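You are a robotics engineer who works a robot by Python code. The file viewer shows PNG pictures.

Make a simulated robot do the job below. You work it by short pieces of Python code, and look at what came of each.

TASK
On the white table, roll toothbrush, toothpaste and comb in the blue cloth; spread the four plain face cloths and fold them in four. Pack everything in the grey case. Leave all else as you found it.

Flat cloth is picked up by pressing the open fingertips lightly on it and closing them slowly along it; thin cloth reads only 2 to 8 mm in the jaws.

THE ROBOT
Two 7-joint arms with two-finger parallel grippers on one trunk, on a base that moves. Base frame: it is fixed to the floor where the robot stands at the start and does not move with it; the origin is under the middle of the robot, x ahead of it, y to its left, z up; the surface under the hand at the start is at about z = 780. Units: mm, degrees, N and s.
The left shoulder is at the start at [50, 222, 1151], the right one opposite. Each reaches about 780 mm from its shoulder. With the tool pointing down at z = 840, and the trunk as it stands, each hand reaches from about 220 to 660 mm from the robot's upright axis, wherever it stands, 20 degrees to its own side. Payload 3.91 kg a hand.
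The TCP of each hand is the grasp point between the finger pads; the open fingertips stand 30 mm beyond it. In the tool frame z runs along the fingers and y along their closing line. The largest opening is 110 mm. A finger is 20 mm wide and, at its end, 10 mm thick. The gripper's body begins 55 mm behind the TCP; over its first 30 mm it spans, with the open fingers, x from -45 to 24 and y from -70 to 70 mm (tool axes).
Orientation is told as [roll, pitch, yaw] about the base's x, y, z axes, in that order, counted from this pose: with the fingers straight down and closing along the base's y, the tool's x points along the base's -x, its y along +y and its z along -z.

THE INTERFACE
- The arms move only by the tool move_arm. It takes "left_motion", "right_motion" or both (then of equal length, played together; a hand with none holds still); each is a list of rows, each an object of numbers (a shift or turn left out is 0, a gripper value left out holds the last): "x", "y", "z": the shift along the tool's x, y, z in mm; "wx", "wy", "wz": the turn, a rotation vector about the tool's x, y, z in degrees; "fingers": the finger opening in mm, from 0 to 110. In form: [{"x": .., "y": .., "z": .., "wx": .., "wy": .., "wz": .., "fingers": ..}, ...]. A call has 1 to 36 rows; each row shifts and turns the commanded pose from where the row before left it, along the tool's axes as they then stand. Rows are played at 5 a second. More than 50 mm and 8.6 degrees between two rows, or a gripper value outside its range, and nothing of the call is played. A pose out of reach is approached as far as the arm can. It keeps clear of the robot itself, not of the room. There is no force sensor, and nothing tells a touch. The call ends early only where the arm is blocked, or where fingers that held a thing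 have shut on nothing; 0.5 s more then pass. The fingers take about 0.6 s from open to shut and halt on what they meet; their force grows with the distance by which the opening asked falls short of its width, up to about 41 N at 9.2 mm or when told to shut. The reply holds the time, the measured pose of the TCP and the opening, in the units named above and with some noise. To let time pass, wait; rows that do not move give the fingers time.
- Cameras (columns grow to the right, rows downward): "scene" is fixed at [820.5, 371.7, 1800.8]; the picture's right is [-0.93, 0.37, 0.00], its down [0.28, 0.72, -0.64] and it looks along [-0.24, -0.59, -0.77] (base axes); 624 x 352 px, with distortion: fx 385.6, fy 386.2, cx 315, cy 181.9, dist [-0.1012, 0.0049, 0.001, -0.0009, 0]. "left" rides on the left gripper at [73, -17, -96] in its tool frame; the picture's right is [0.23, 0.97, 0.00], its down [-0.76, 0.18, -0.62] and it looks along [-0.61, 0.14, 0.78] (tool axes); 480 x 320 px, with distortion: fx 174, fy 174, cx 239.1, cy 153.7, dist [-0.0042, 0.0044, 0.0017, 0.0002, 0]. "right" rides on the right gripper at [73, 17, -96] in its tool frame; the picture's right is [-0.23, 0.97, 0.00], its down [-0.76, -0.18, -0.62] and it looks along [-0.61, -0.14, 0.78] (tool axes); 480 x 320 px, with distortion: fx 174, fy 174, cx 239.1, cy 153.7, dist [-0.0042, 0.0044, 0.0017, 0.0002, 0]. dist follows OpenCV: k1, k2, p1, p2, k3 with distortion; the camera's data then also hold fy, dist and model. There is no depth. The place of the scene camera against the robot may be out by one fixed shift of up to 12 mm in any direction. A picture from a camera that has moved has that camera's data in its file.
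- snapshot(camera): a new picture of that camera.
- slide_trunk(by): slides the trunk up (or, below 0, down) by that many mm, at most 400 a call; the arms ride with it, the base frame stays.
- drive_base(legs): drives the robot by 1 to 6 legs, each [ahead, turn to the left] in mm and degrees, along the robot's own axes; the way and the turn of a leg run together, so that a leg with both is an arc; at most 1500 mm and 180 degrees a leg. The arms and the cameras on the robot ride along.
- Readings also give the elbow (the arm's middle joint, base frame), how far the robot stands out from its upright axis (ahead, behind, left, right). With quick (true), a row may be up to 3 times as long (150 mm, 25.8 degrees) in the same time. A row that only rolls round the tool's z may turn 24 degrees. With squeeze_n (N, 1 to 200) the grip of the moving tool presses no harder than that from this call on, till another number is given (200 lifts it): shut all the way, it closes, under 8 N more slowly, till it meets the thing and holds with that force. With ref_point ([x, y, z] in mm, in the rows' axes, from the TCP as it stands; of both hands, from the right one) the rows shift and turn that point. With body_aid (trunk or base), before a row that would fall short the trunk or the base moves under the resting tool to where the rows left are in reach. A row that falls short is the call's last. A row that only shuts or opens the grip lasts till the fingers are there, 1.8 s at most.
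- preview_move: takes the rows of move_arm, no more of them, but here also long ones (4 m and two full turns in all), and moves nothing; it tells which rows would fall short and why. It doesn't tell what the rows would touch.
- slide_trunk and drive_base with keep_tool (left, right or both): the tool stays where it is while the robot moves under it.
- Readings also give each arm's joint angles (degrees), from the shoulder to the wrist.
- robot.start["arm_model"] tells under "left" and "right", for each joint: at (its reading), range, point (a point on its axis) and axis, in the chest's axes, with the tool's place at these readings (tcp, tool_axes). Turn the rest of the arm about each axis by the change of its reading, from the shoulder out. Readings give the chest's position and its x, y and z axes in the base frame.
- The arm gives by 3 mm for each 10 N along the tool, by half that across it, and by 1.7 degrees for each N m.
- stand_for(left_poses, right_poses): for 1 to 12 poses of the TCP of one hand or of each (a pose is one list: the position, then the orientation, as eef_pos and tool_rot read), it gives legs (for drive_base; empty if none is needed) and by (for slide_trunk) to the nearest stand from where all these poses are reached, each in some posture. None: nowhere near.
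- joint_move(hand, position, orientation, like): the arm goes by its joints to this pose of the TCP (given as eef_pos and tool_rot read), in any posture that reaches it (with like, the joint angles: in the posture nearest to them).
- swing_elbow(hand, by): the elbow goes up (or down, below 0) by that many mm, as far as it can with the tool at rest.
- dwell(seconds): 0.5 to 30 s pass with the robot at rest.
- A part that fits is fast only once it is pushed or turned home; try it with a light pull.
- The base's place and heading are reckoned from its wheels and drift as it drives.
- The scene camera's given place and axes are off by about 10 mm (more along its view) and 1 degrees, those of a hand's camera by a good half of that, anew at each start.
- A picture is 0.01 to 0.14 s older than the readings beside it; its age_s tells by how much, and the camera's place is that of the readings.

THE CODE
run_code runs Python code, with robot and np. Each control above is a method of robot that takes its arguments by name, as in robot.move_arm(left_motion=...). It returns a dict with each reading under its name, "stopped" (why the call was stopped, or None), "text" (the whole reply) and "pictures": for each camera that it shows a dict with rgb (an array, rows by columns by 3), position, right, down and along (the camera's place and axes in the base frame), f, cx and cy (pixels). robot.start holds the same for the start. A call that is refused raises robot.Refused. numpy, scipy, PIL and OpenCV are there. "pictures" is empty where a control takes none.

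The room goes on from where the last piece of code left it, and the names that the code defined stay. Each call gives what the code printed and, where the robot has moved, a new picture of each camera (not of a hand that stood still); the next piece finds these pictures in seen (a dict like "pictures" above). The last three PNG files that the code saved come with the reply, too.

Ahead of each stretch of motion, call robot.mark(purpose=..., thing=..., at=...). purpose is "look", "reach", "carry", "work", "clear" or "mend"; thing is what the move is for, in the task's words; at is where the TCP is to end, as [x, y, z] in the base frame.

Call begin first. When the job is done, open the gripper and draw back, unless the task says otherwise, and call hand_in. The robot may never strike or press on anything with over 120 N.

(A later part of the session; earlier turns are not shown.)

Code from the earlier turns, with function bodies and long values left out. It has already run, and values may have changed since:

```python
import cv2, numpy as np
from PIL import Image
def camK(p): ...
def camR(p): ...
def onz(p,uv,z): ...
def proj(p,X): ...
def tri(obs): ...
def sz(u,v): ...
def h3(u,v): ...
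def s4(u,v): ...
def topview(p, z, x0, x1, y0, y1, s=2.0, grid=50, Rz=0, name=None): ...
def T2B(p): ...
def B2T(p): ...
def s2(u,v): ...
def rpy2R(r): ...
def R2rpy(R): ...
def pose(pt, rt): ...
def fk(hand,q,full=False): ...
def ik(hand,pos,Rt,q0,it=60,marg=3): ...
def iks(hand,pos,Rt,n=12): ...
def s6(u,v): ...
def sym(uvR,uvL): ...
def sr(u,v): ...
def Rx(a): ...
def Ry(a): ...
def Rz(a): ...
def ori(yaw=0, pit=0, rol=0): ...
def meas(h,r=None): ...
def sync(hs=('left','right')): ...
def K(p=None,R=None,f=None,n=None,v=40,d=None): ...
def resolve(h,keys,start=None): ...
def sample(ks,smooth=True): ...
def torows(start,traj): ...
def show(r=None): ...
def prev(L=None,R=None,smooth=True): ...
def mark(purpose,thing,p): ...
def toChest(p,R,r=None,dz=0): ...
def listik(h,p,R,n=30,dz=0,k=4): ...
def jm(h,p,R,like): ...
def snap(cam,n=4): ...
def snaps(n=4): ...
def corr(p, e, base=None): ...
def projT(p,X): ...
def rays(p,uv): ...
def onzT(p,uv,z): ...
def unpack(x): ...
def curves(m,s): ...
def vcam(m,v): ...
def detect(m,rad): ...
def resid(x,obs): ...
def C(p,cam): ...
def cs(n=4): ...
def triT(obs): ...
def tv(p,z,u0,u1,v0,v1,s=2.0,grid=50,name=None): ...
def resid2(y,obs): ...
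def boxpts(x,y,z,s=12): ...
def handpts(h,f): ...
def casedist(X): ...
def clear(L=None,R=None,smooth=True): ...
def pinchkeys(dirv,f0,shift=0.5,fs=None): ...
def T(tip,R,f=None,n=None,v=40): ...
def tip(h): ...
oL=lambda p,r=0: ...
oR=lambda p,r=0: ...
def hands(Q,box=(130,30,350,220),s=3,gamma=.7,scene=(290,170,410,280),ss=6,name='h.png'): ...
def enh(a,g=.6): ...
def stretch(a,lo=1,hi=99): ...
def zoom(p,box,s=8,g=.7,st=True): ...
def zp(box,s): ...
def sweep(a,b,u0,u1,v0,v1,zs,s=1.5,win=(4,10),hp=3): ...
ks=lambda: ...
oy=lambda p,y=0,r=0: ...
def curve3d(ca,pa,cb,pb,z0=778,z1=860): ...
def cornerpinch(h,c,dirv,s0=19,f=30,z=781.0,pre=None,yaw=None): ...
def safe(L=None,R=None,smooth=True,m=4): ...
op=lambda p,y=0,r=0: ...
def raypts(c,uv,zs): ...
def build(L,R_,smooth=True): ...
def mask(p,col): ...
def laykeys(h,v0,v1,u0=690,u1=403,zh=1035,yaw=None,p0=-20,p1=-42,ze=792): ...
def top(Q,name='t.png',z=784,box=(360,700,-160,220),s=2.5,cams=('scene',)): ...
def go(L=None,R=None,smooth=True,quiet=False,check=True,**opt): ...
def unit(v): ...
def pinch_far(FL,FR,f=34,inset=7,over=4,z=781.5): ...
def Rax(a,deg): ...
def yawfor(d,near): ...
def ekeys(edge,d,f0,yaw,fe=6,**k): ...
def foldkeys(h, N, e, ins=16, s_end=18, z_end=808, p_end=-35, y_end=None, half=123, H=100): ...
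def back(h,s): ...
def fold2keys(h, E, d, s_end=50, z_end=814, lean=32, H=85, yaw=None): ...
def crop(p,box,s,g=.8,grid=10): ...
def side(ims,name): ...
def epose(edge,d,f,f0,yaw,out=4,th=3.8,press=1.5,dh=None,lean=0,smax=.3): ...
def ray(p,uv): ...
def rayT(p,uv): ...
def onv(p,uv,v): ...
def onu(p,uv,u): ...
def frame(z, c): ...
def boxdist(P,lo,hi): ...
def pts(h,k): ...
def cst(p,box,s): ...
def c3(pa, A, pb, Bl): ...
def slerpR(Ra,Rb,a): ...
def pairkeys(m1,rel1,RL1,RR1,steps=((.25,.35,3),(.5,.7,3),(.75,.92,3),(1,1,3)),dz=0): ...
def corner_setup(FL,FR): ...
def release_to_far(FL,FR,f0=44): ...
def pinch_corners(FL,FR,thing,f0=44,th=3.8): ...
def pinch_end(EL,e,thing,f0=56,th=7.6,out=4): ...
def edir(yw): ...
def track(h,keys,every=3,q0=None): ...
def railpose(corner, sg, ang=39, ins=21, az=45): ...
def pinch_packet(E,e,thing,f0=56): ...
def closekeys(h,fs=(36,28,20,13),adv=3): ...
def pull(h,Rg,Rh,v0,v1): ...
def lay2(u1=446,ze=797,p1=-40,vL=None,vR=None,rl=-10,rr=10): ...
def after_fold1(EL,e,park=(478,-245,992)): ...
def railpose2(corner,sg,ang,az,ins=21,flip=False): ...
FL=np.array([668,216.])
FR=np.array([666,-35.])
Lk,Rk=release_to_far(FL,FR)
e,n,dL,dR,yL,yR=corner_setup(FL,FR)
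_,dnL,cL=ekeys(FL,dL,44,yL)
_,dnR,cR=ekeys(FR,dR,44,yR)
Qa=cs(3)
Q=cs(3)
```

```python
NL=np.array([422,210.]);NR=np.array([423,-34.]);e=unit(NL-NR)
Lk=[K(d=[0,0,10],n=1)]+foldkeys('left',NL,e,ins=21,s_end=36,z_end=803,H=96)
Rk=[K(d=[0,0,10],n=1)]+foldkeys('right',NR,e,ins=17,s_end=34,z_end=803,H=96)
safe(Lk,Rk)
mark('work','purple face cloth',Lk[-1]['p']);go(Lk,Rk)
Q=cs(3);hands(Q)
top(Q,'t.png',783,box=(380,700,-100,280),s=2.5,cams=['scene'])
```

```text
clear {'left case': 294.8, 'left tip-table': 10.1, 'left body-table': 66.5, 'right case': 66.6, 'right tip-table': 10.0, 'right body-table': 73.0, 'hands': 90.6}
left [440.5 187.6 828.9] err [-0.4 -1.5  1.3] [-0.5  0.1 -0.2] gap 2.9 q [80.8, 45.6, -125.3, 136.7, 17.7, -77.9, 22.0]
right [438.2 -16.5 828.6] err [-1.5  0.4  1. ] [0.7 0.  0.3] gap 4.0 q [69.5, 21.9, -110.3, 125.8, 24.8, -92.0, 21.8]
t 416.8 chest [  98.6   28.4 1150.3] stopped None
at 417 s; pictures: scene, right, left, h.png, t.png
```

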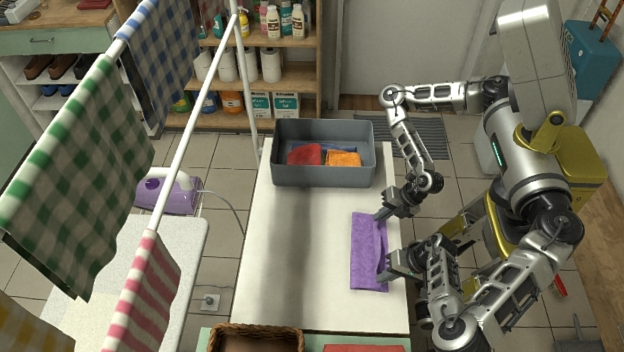

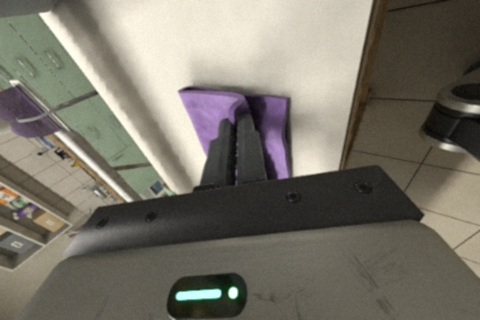

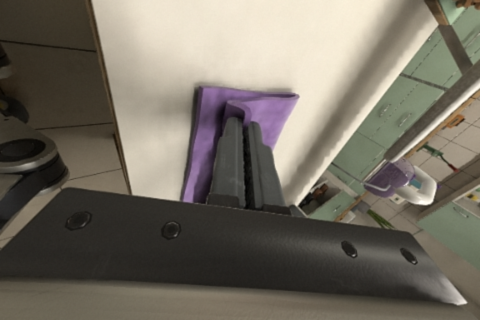

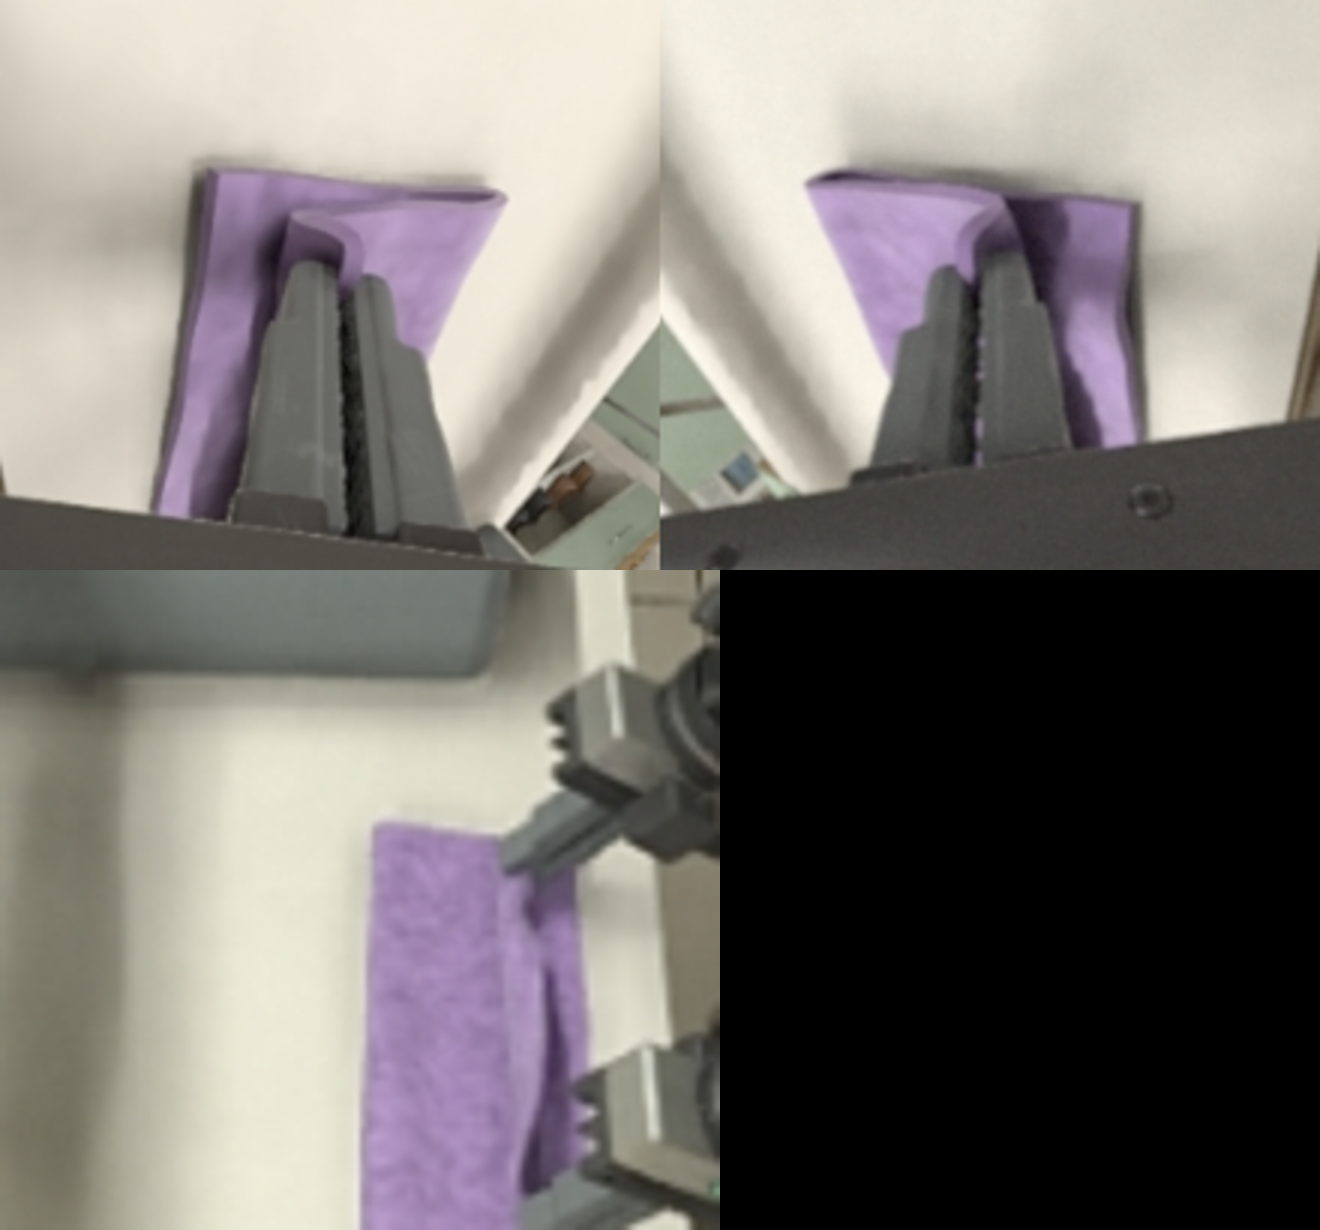

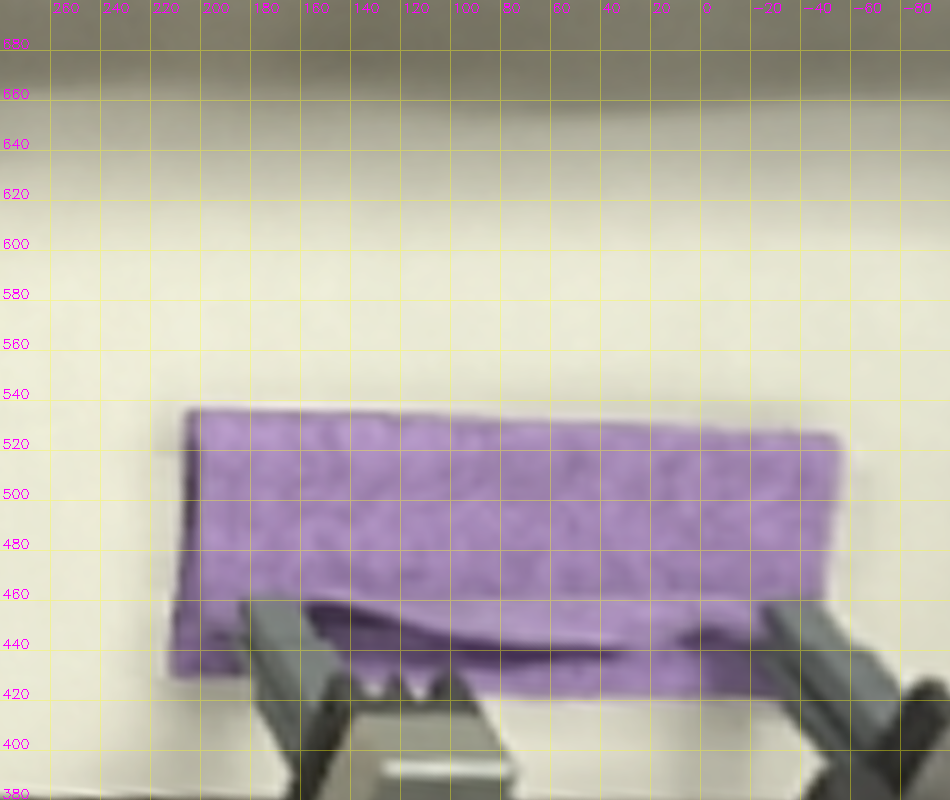

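```python
Q=cs(6)
a=np.hstack([tv(Q['left'],783,380,580,110,250,4,20),tv(Q['right'],783,380,580,-90,50,4,20)])
Image.fromarray(enh(a,.8)).save('t2.png')
print(tip('left'),tip('right'))
```

```text
[458.08576252 189.14771611 803.        ] [456.93004292 -16.86079968 803.        ]
at 417 s; pictures: t2.png
```

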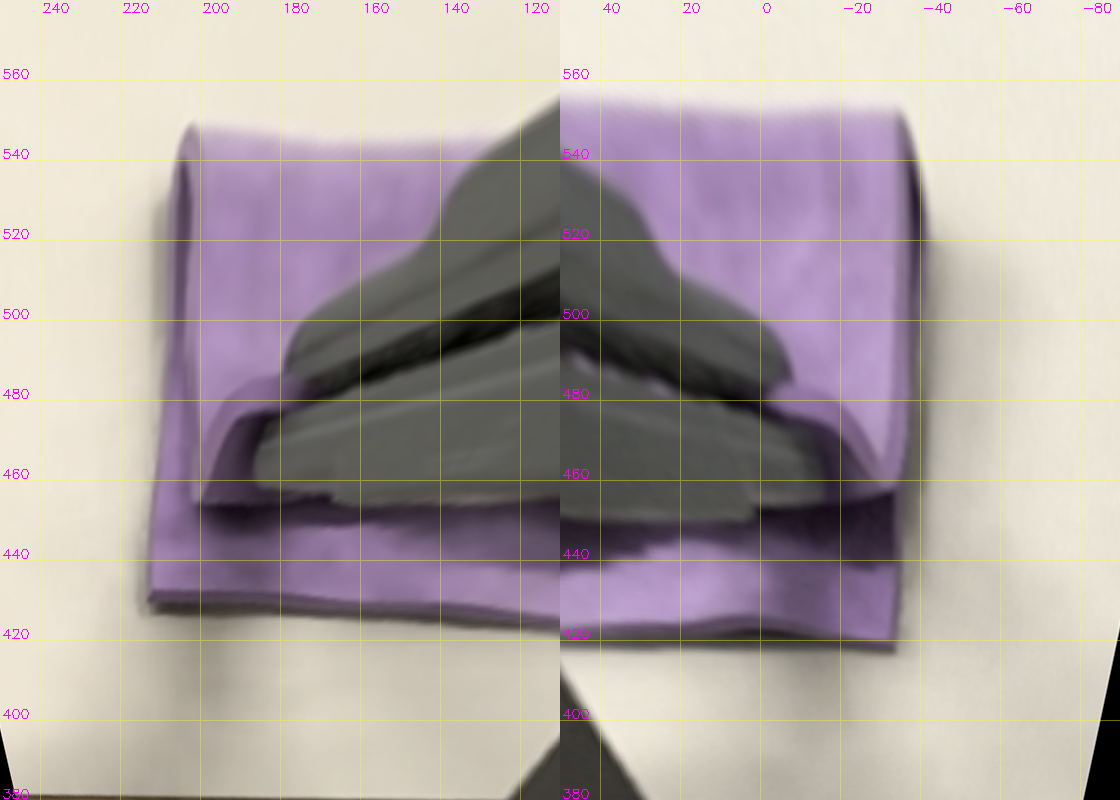

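```python
NL=np.array([430,212.]);NR=np.array([421,-33.]);e=unit(NL-NR);print(e)
def fk(h,N,e,s,hh,p,ins,n):
    e3=np.array([e[0],e[1],0]);n3=np.array([e[1],-e[0],0]);sg=1 if h=='left' else -1
    yw=np.degrees(np.arctan2(-e[0],e[1]))
    return T(np.array([N[0],N[1],780+hh])+n3*s-sg*ins*e3,Rax(e3,p)@ori(yw-sg*90),n=n)
sync()
Lk=[fk('left',NL,e,s,hh,p,20,n) for s,hh,p,n in ((50,52,-28,2),(90,70,-18,2),(125,62,-10,3))]
Rk=[fk('right',NR,e,s,hh,p,18,n) for s,hh,p,n in ((54,52,-28,2),(92,70,-18,2),(125,62,-10,3))]
safe(Lk,Rk)
mark('mend','purple face cloth',Lk[-1]['p']);go(Lk,Rk)
Q=cs(3);hands(Q)
top(Q,'t.png',783,box=(380,700,-100,280),s=2.5,cams=['scene'])
```

```text
[0.03670993 0.99932596]
clear {'left case': 297.0, 'left tip-table': 33.4, 'left body-table': 82.1, 'right case': 71.3, 'right tip-table': 33.0, 'right body-table': 87.8, 'hands': 116.9}
left [549.4 189.4 870.9] err [ 0.4  1.7 -0.6] [ 0.2 -0.5  0. ] gap 2.9 q [95.7, 40.2, -115.5, 106.8, 77.2, -63.8, -21.2]
right [541.1 -19.6 870.6] err [-0.3 -0.2 -0.9] [-0.4 -0.4  0.1] gap 4.0 q [76.7, 22.3, -91.8, 98.5, 66.5, -83.5, -10.6]
t 419.1 chest [  98.3   28.4 1152.1] stopped None
at 419 s; pictures: scene, right, left, h.png, t.png
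```

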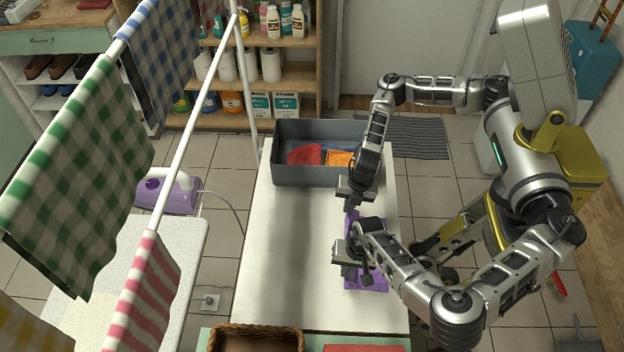

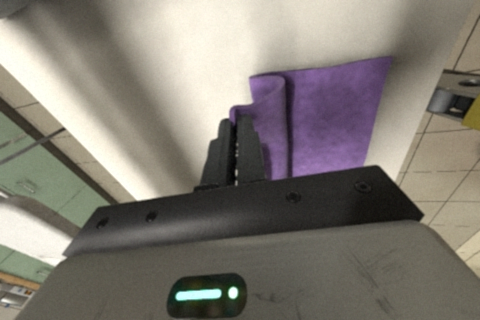

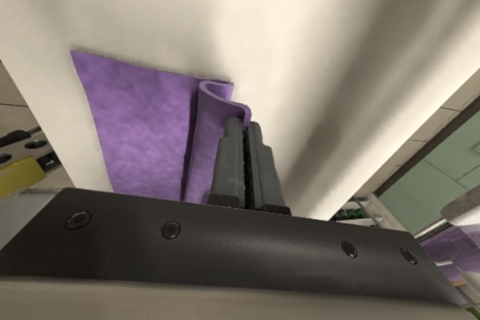

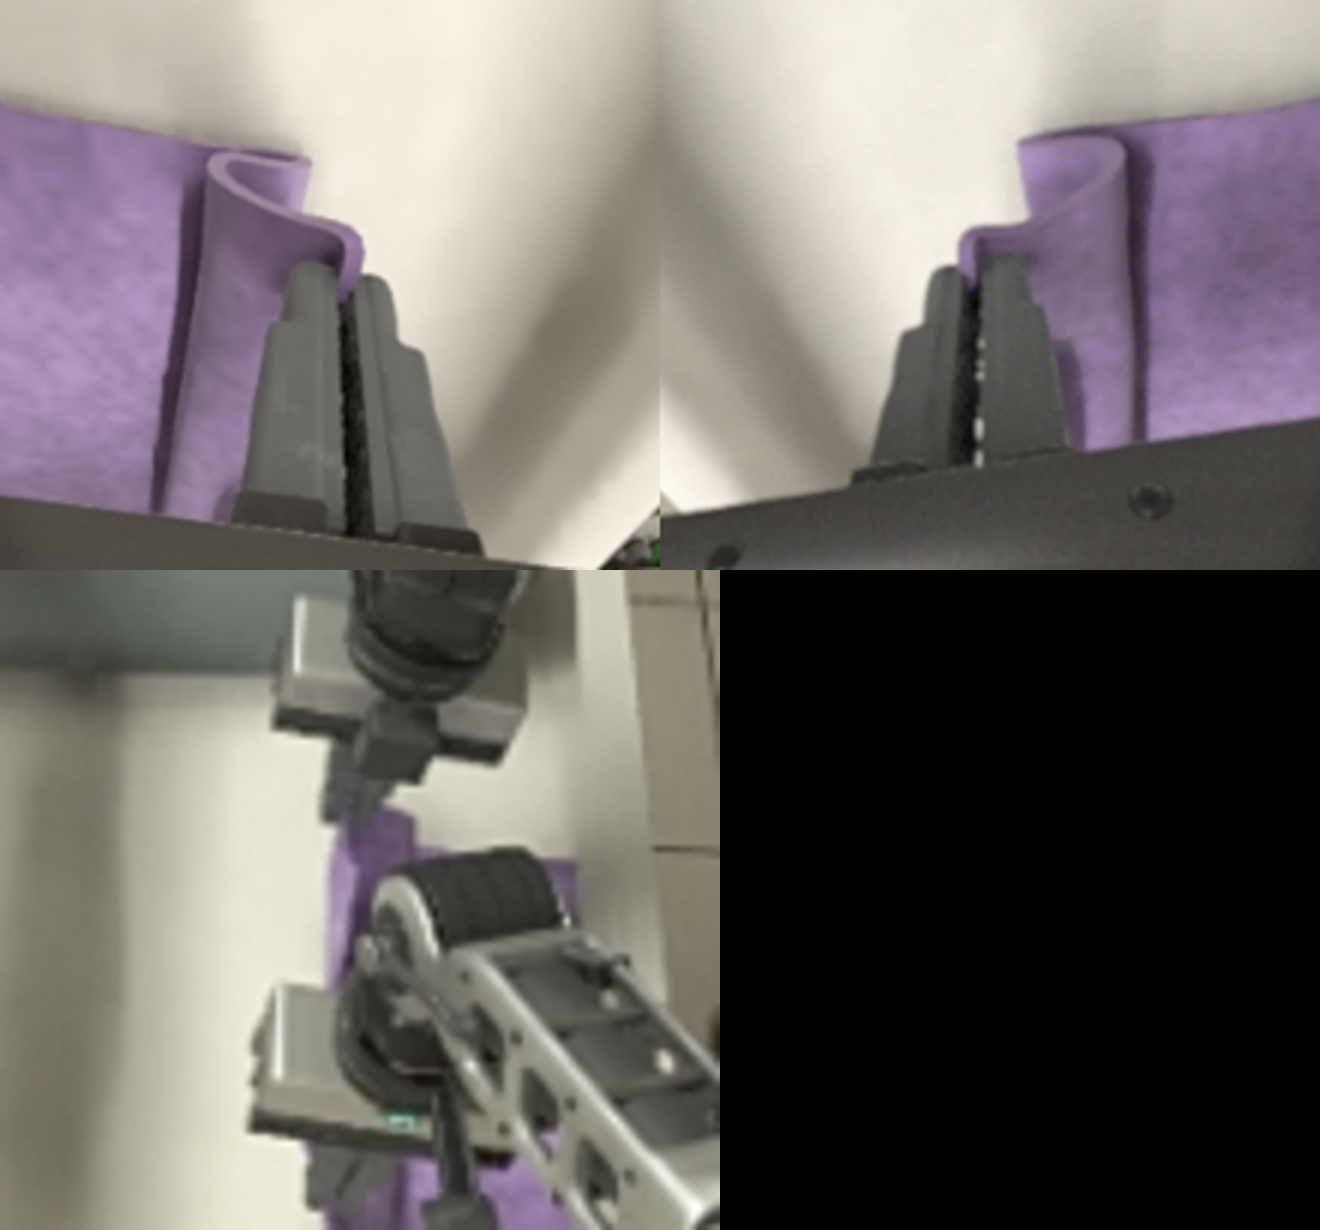

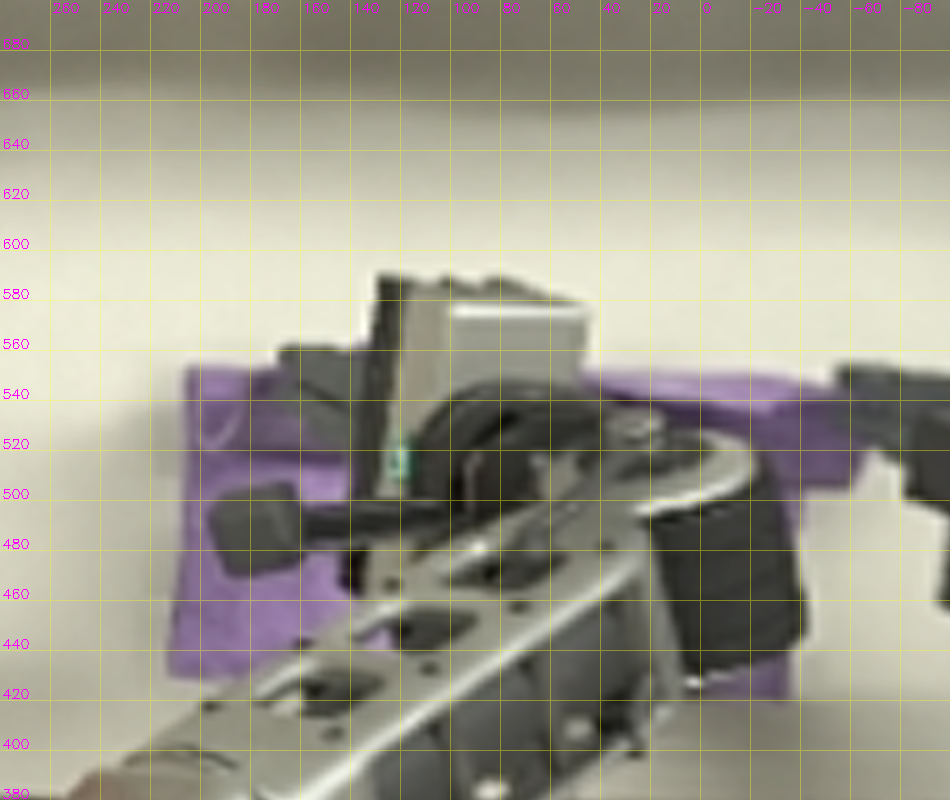

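```python
sync()
Lk=[fk('left',NL,e,s,hh,p,19,n) for s,hh,p,n in ((104,48,-20,2),(78,33,-30,2),(54,23,-35,3))]
Rk=[fk('right',NR,e,s,hh,p,16,n) for s,hh,p,n in ((104,48,-20,2),(78,33,-30,2),(54,23,-35,3))]
safe(Lk,Rk)
mark('work','purple face cloth',Lk[-1]['p']);go(Lk,Rk)
Q=cs(3);hands(Q)
top(Q,'t.png',783,box=(380,700,-100,280),s=2.5,cams=['scene'])
a=np.hstack([tv(Q['left'],783,380,580,110,250,4,20),tv(Q['right'],783,380,580,-90,50,4,20)])
Image.fromarray(enh(a,.8)).save('t2.png')
```

```text
clear {'left case': 297.7, 'left tip-table': 16.4, 'left body-table': 59.9, 'right case': 52.7, 'right tip-table': 16.1, 'right body-table': 59.9, 'hands': 119.4}
left [466.2 190.8 827.8] err [ 0.1 -0.8  0.2] [0.5 0.5 0.1] gap 2.9 q [83.6, 45.9, -125.3, 132.6, 21.0, -72.3, 17.3]
right [458.7 -18.3 828.5] err [0.4 0.1 0.9] [ 0.3  0.4 -0.1] gap 4.0 q [69.8, 22.0, -108.1, 122.2, 27.2, -91.0, 20.6]
t 420.9 chest [  98.6   28.1 1150.3] stopped None
at 421 s; pictures: scene, right, left, h.png, t.png, t2.png
```

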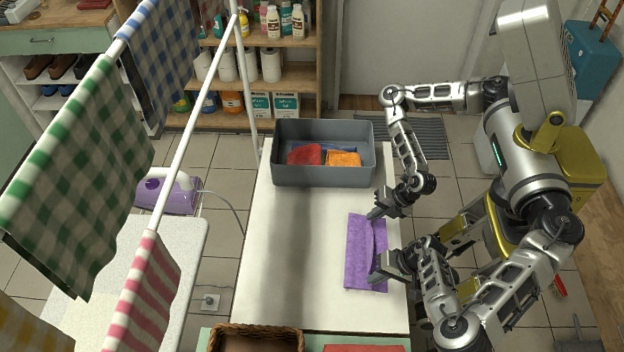

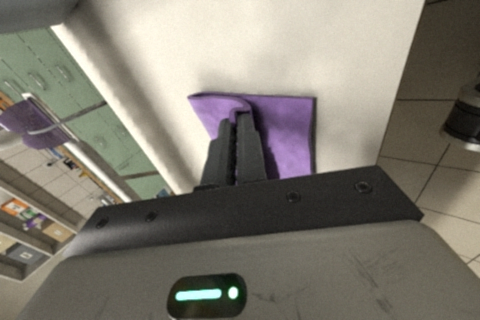

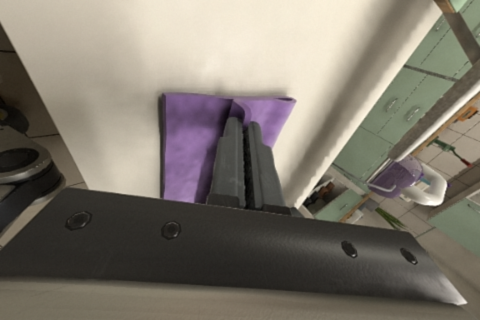

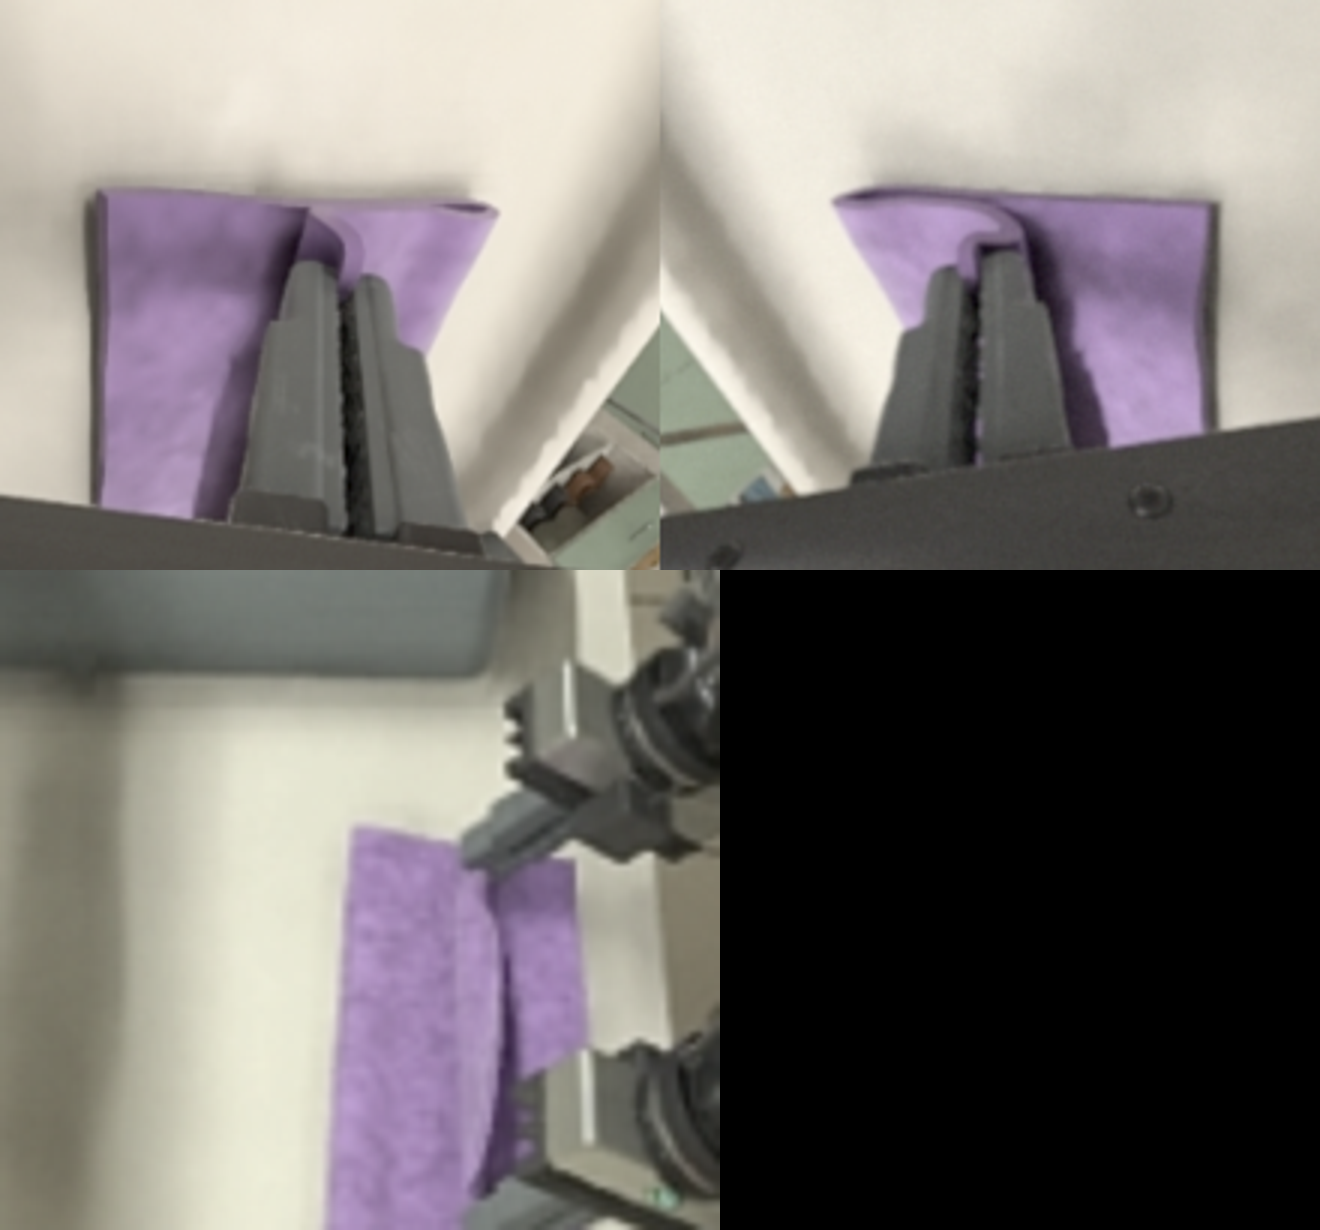

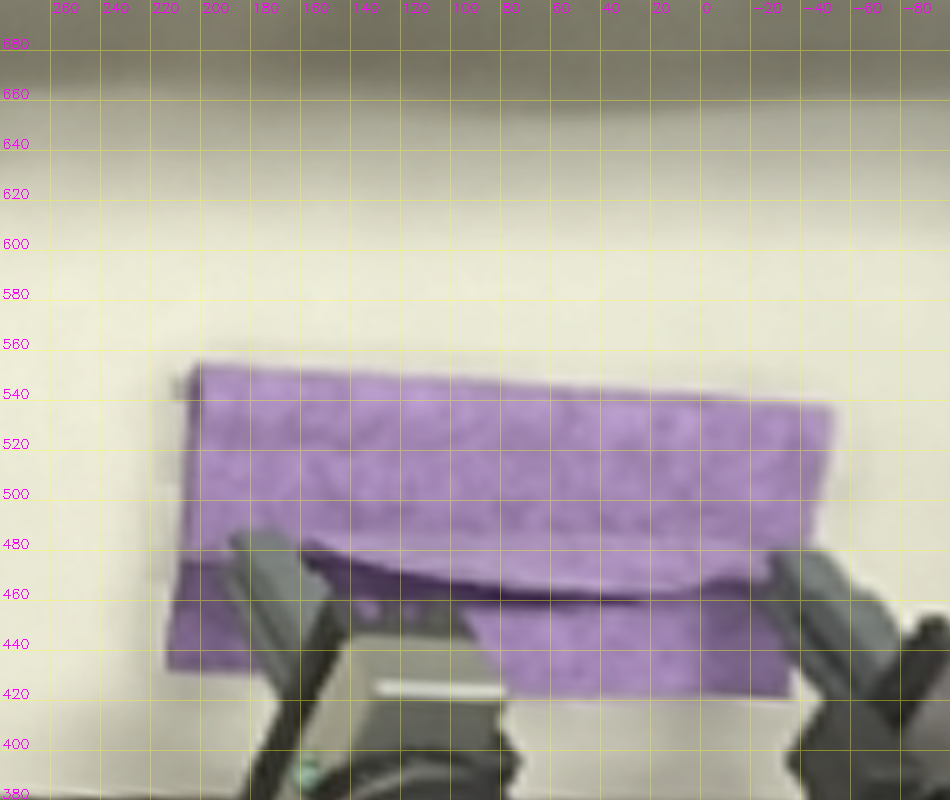

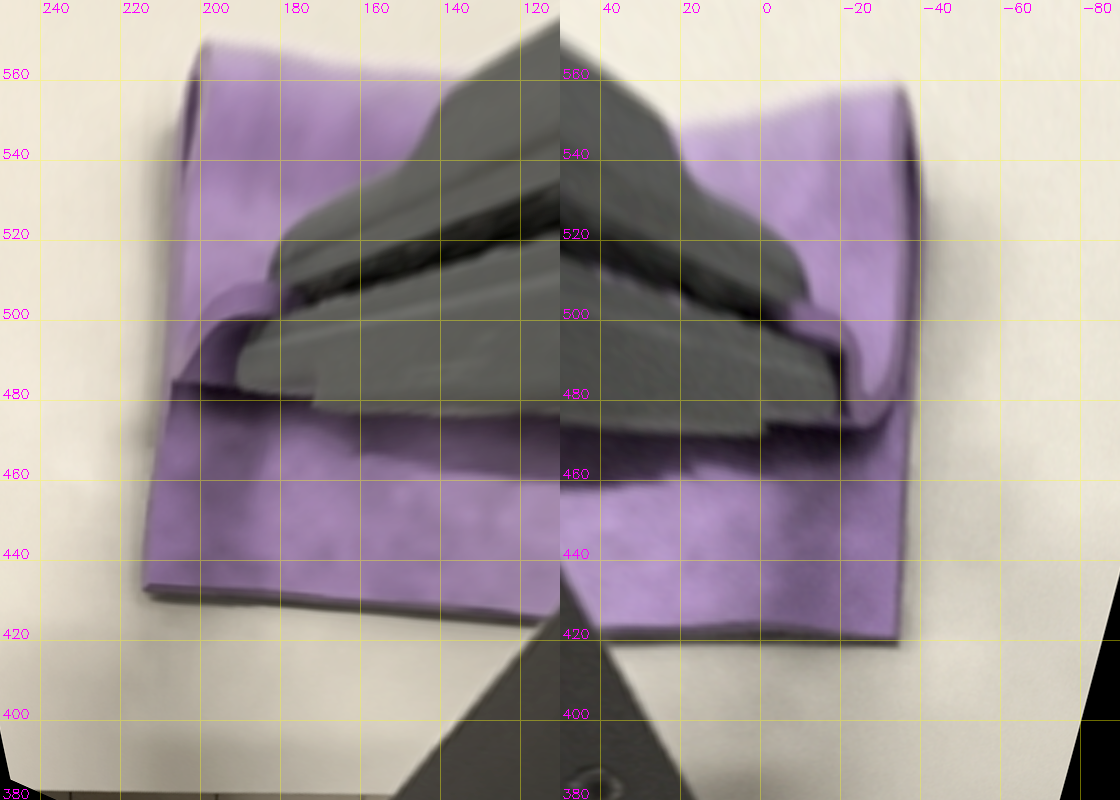

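```python
sync();e=edir(-3.8);print(e)
Lk,Rk=after_fold1([492,208],e)
tl=tip('left');tr_=tip('right');yw=-3.8
Lk[1]=T(tl+[-28,6,8],op(-28,-90+yw),22,n=3);Lk[2]=T(tl+[-28,8,52],op(-14,-62),36,n=4)
Rk[1]=T(tr_+[-28,-4,8],op(-28,90+yw),22,n=3);Rk[2]=T(tr_+[-22,-20,80],op(-18,70),36,n=4)
safe(Lk,Rk)
mark('clear','purple face cloth',Lk[-1]['p']);go(Lk,Rk)
Q=cs(4)
top(Q,'t.png',785,box=(380,620,-100,280),s=3,cams=['scene'])
a=np.hstack([tv(Q['left'],785,380,600,60,260,4,20)])
Image.fromarray(enh(a,.8)).save('t2.png')
```

```text
[0.0662739  0.99780147]
clear {'left case': 289.6, 'left tip-table': 11.3, 'left body-table': 60.7, 'right case': 57.9, 'right tip-table': 12.0, 'right body-table': 61.3, 'hands': 114.8}
left [491.5 189.5 858.5] err [ 0.8  1.4 -0.4] [-0.1  0.2  0. ] gap 56.9 q [84.7, 47.9, -103.9, 112.0, 83.0, -69.4, 61.6]
right [ 471.9 -244.5 1022.8] err [0.2 0.5 1.5] [-0.5  0.1 -0.1] gap 56.2 q [77.5, 69.0, -62.9, 127.3, 85.5, -98.8, 35.4]
t 425.2 chest [  98.5   28.3 1150.4] stopped None
at 425 s; pictures: scene, right, left, t.png, t2.png
```

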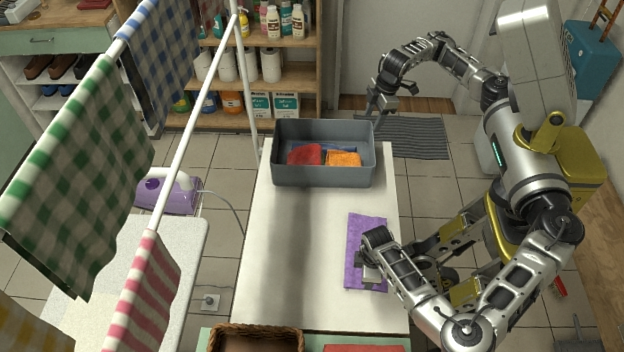

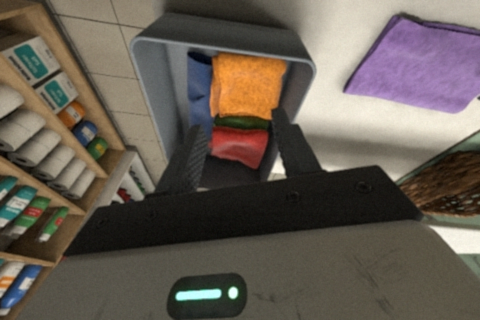

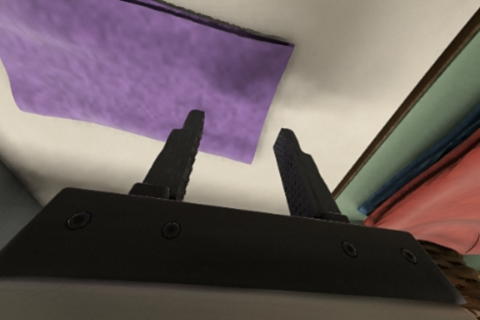

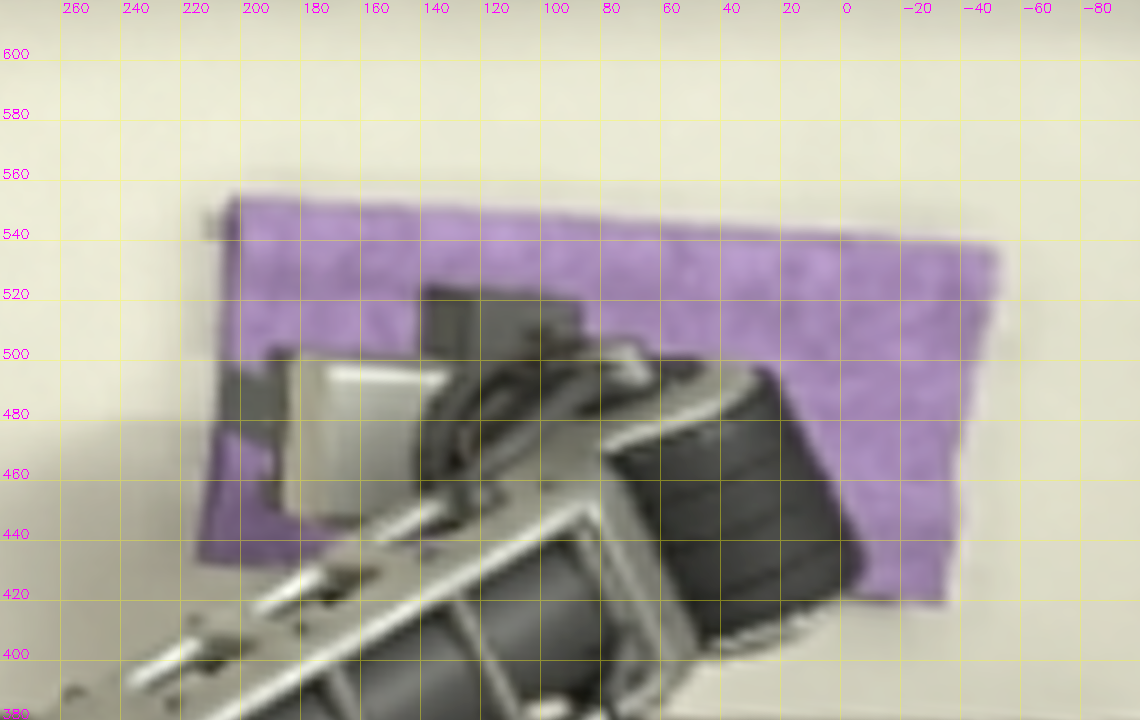

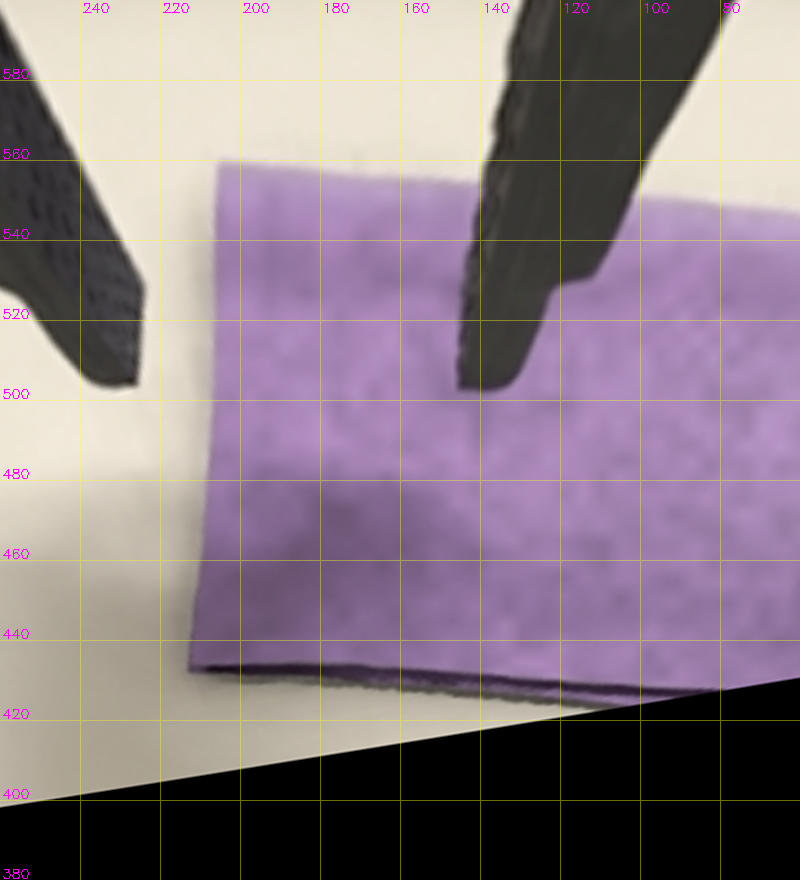

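```python
pinch_end([492,207.5],e,'purple face cloth')
Q=cs(3);hands(Q)
a=np.hstack([tv(Q['right'],785,380,600,-80,120,4,20)])
Image.fromarray(enh(a,.8)).save('t2.png')
```

```text
clear {'left case': 286.6, 'left tip-table': -1.0, 'left body-table': 81.5, 'hands': 347.5}
left [490.4 186.4 814.1] err [-0.2 -0.2  1.2] [-0.  -0.3 -0. ] gap 56.9 q [79.2, 45.8, -105.7, 108.7, 77.4, -64.9, 62.2]
right [ 472.  -244.1 1022.7] err [0.2 0.9 1.4] [-0.6  0.1 -0. ] gap 56.2 q [77.5, 68.9, -62.9, 127.3, 85.4, -98.8, 35.5]
t 426.3 chest [  98.5   28.3 1150.4] stopped None
left [490.1 169.8 815.4] err [0.7 0.5 2.2] [-0.3 -0.6  0.1] gap 9.0 q [76.5, 49.0, -103.6, 108.2, 83.5, -55.4, 55.0]
right [ 471.5 -244.2 1022.8] err [-0.3  0.8  1.5] [-0.6  0.1 -0. ] gap 56.2 q [77.4, 68.9, -63.0, 127.4, 85.3, -98.8, 35.5]
t 429.0 chest [  98.3   28.2 1150.9] stopped None
at 429 s; pictures: scene, left, h.png, t2.png
```

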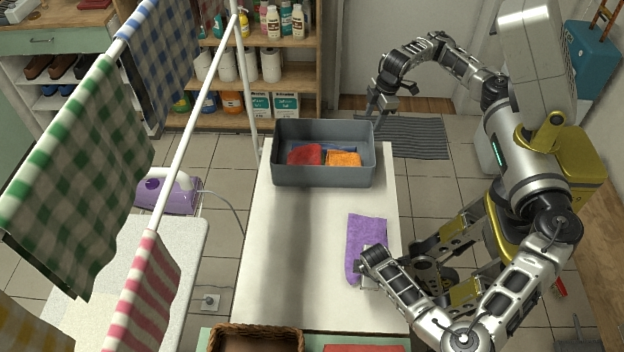

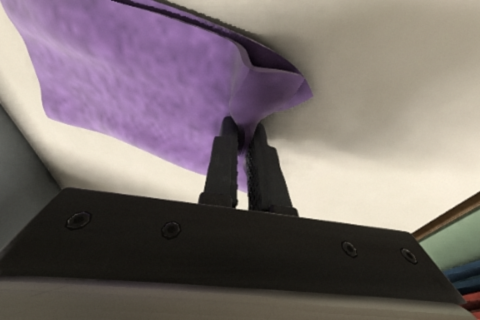

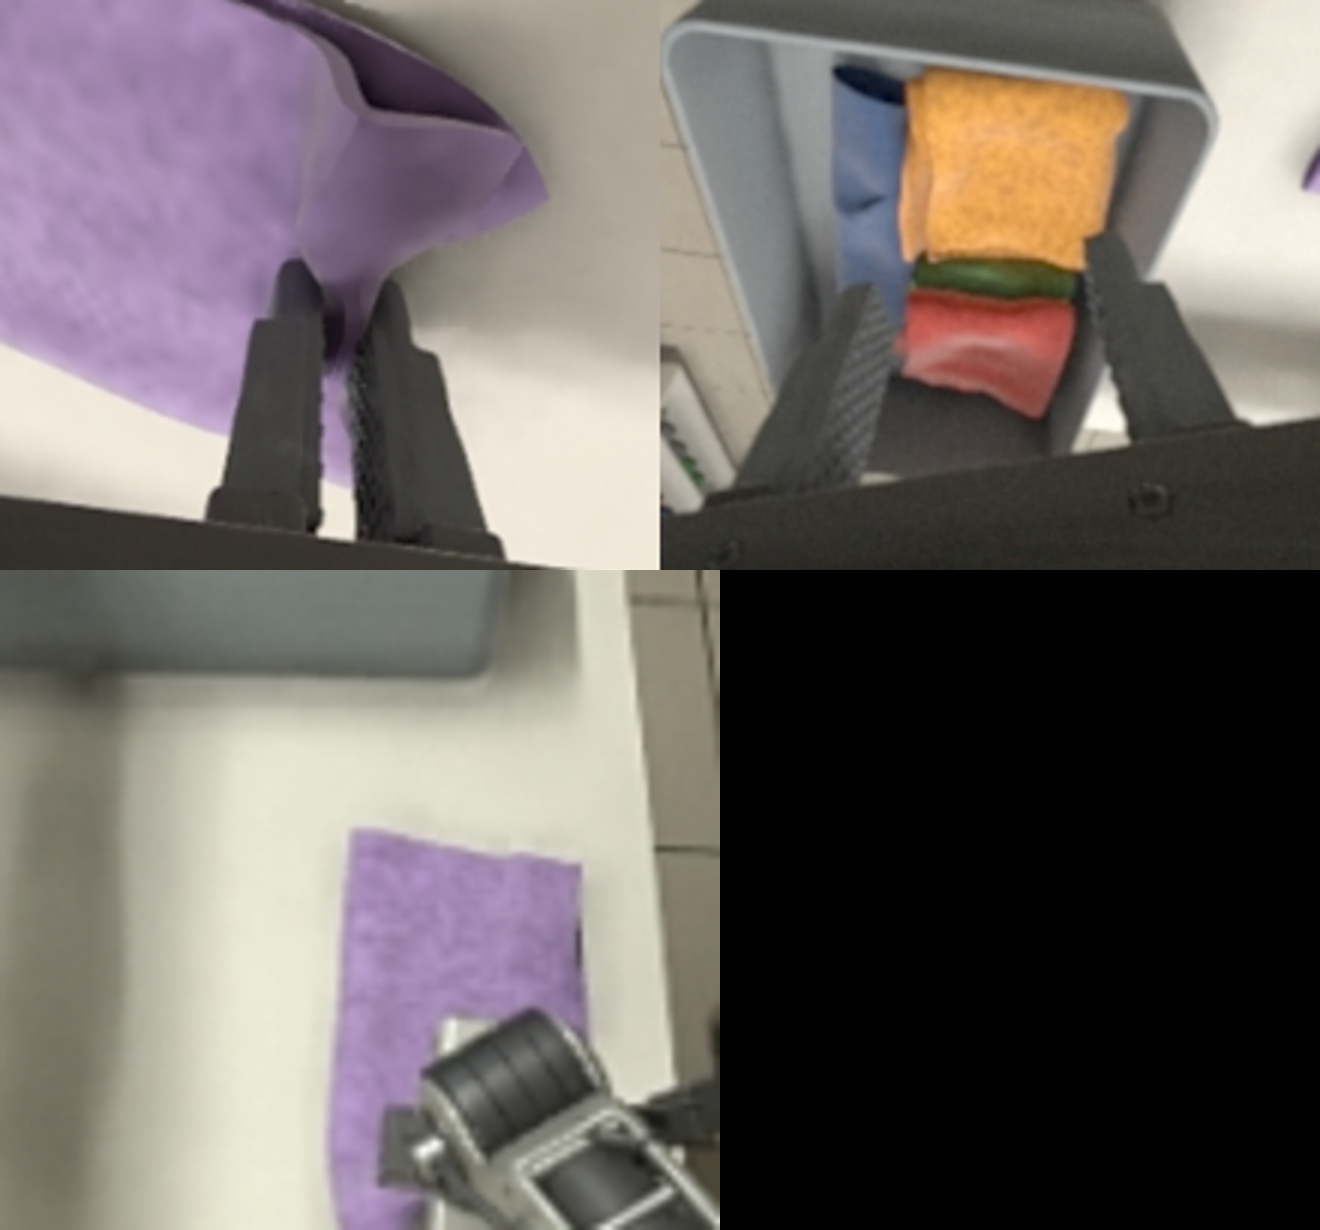

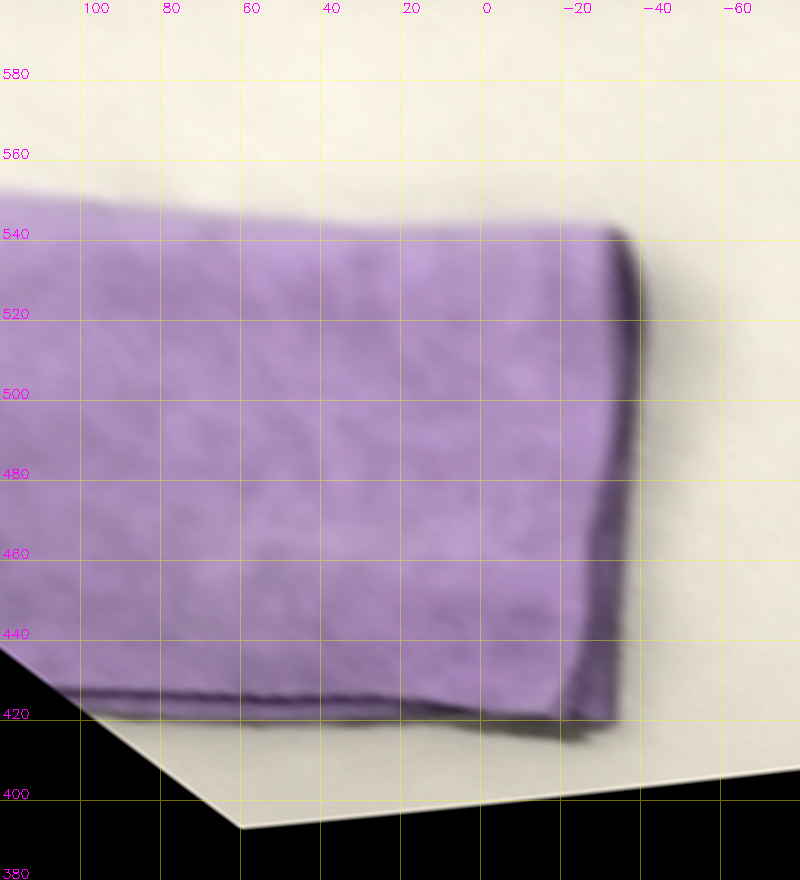

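```python
sync(('left',))
ks=[K(d=[0,0,12],n=2)]+fold2keys('left',[477,-37],e,s_end=54,z_end=815,H=78,lean=30)
safe(ks,None);mark('work','purple face cloth',ks[-1]['p']);go(ks,None)
Q=cs(4);hands(Q)
top(Q,'t.png',788,box=(380,620,-100,200),s=3,cams=['scene'])
a=np.hstack([tv(Q['left'],788,380,600,-80,120,4,20),tv(Q['right'],785,380,600,-80,120,4,20)])
Image.fromarray(enh(a,.8)).save('t2.png')
```

```text
clear {'left case': 50.8, 'left tip-table': 6.7, 'left body-table': 74.6, 'hands': 54.0}
left [478.7   1.4 838.4] err [-0.9 -0.5 -2.6] [ 0.1  0.6 -0.1] gap 7.2 q [83.1, -11.1, -111.7, 73.0, 85.8, -98.5, 82.3]
right [ 471.8 -244.1 1022.8] err [0.  0.9 1.5] [-0.6  0.1 -0. ] gap 56.2 q [77.5, 68.8, -62.9, 127.3, 85.4, -98.9, 35.5]
t 431.7 chest [  98.5   28.3 1150.3] stopped None
at 432 s; pictures: scene, left, h.png, t.png, t2.png
```

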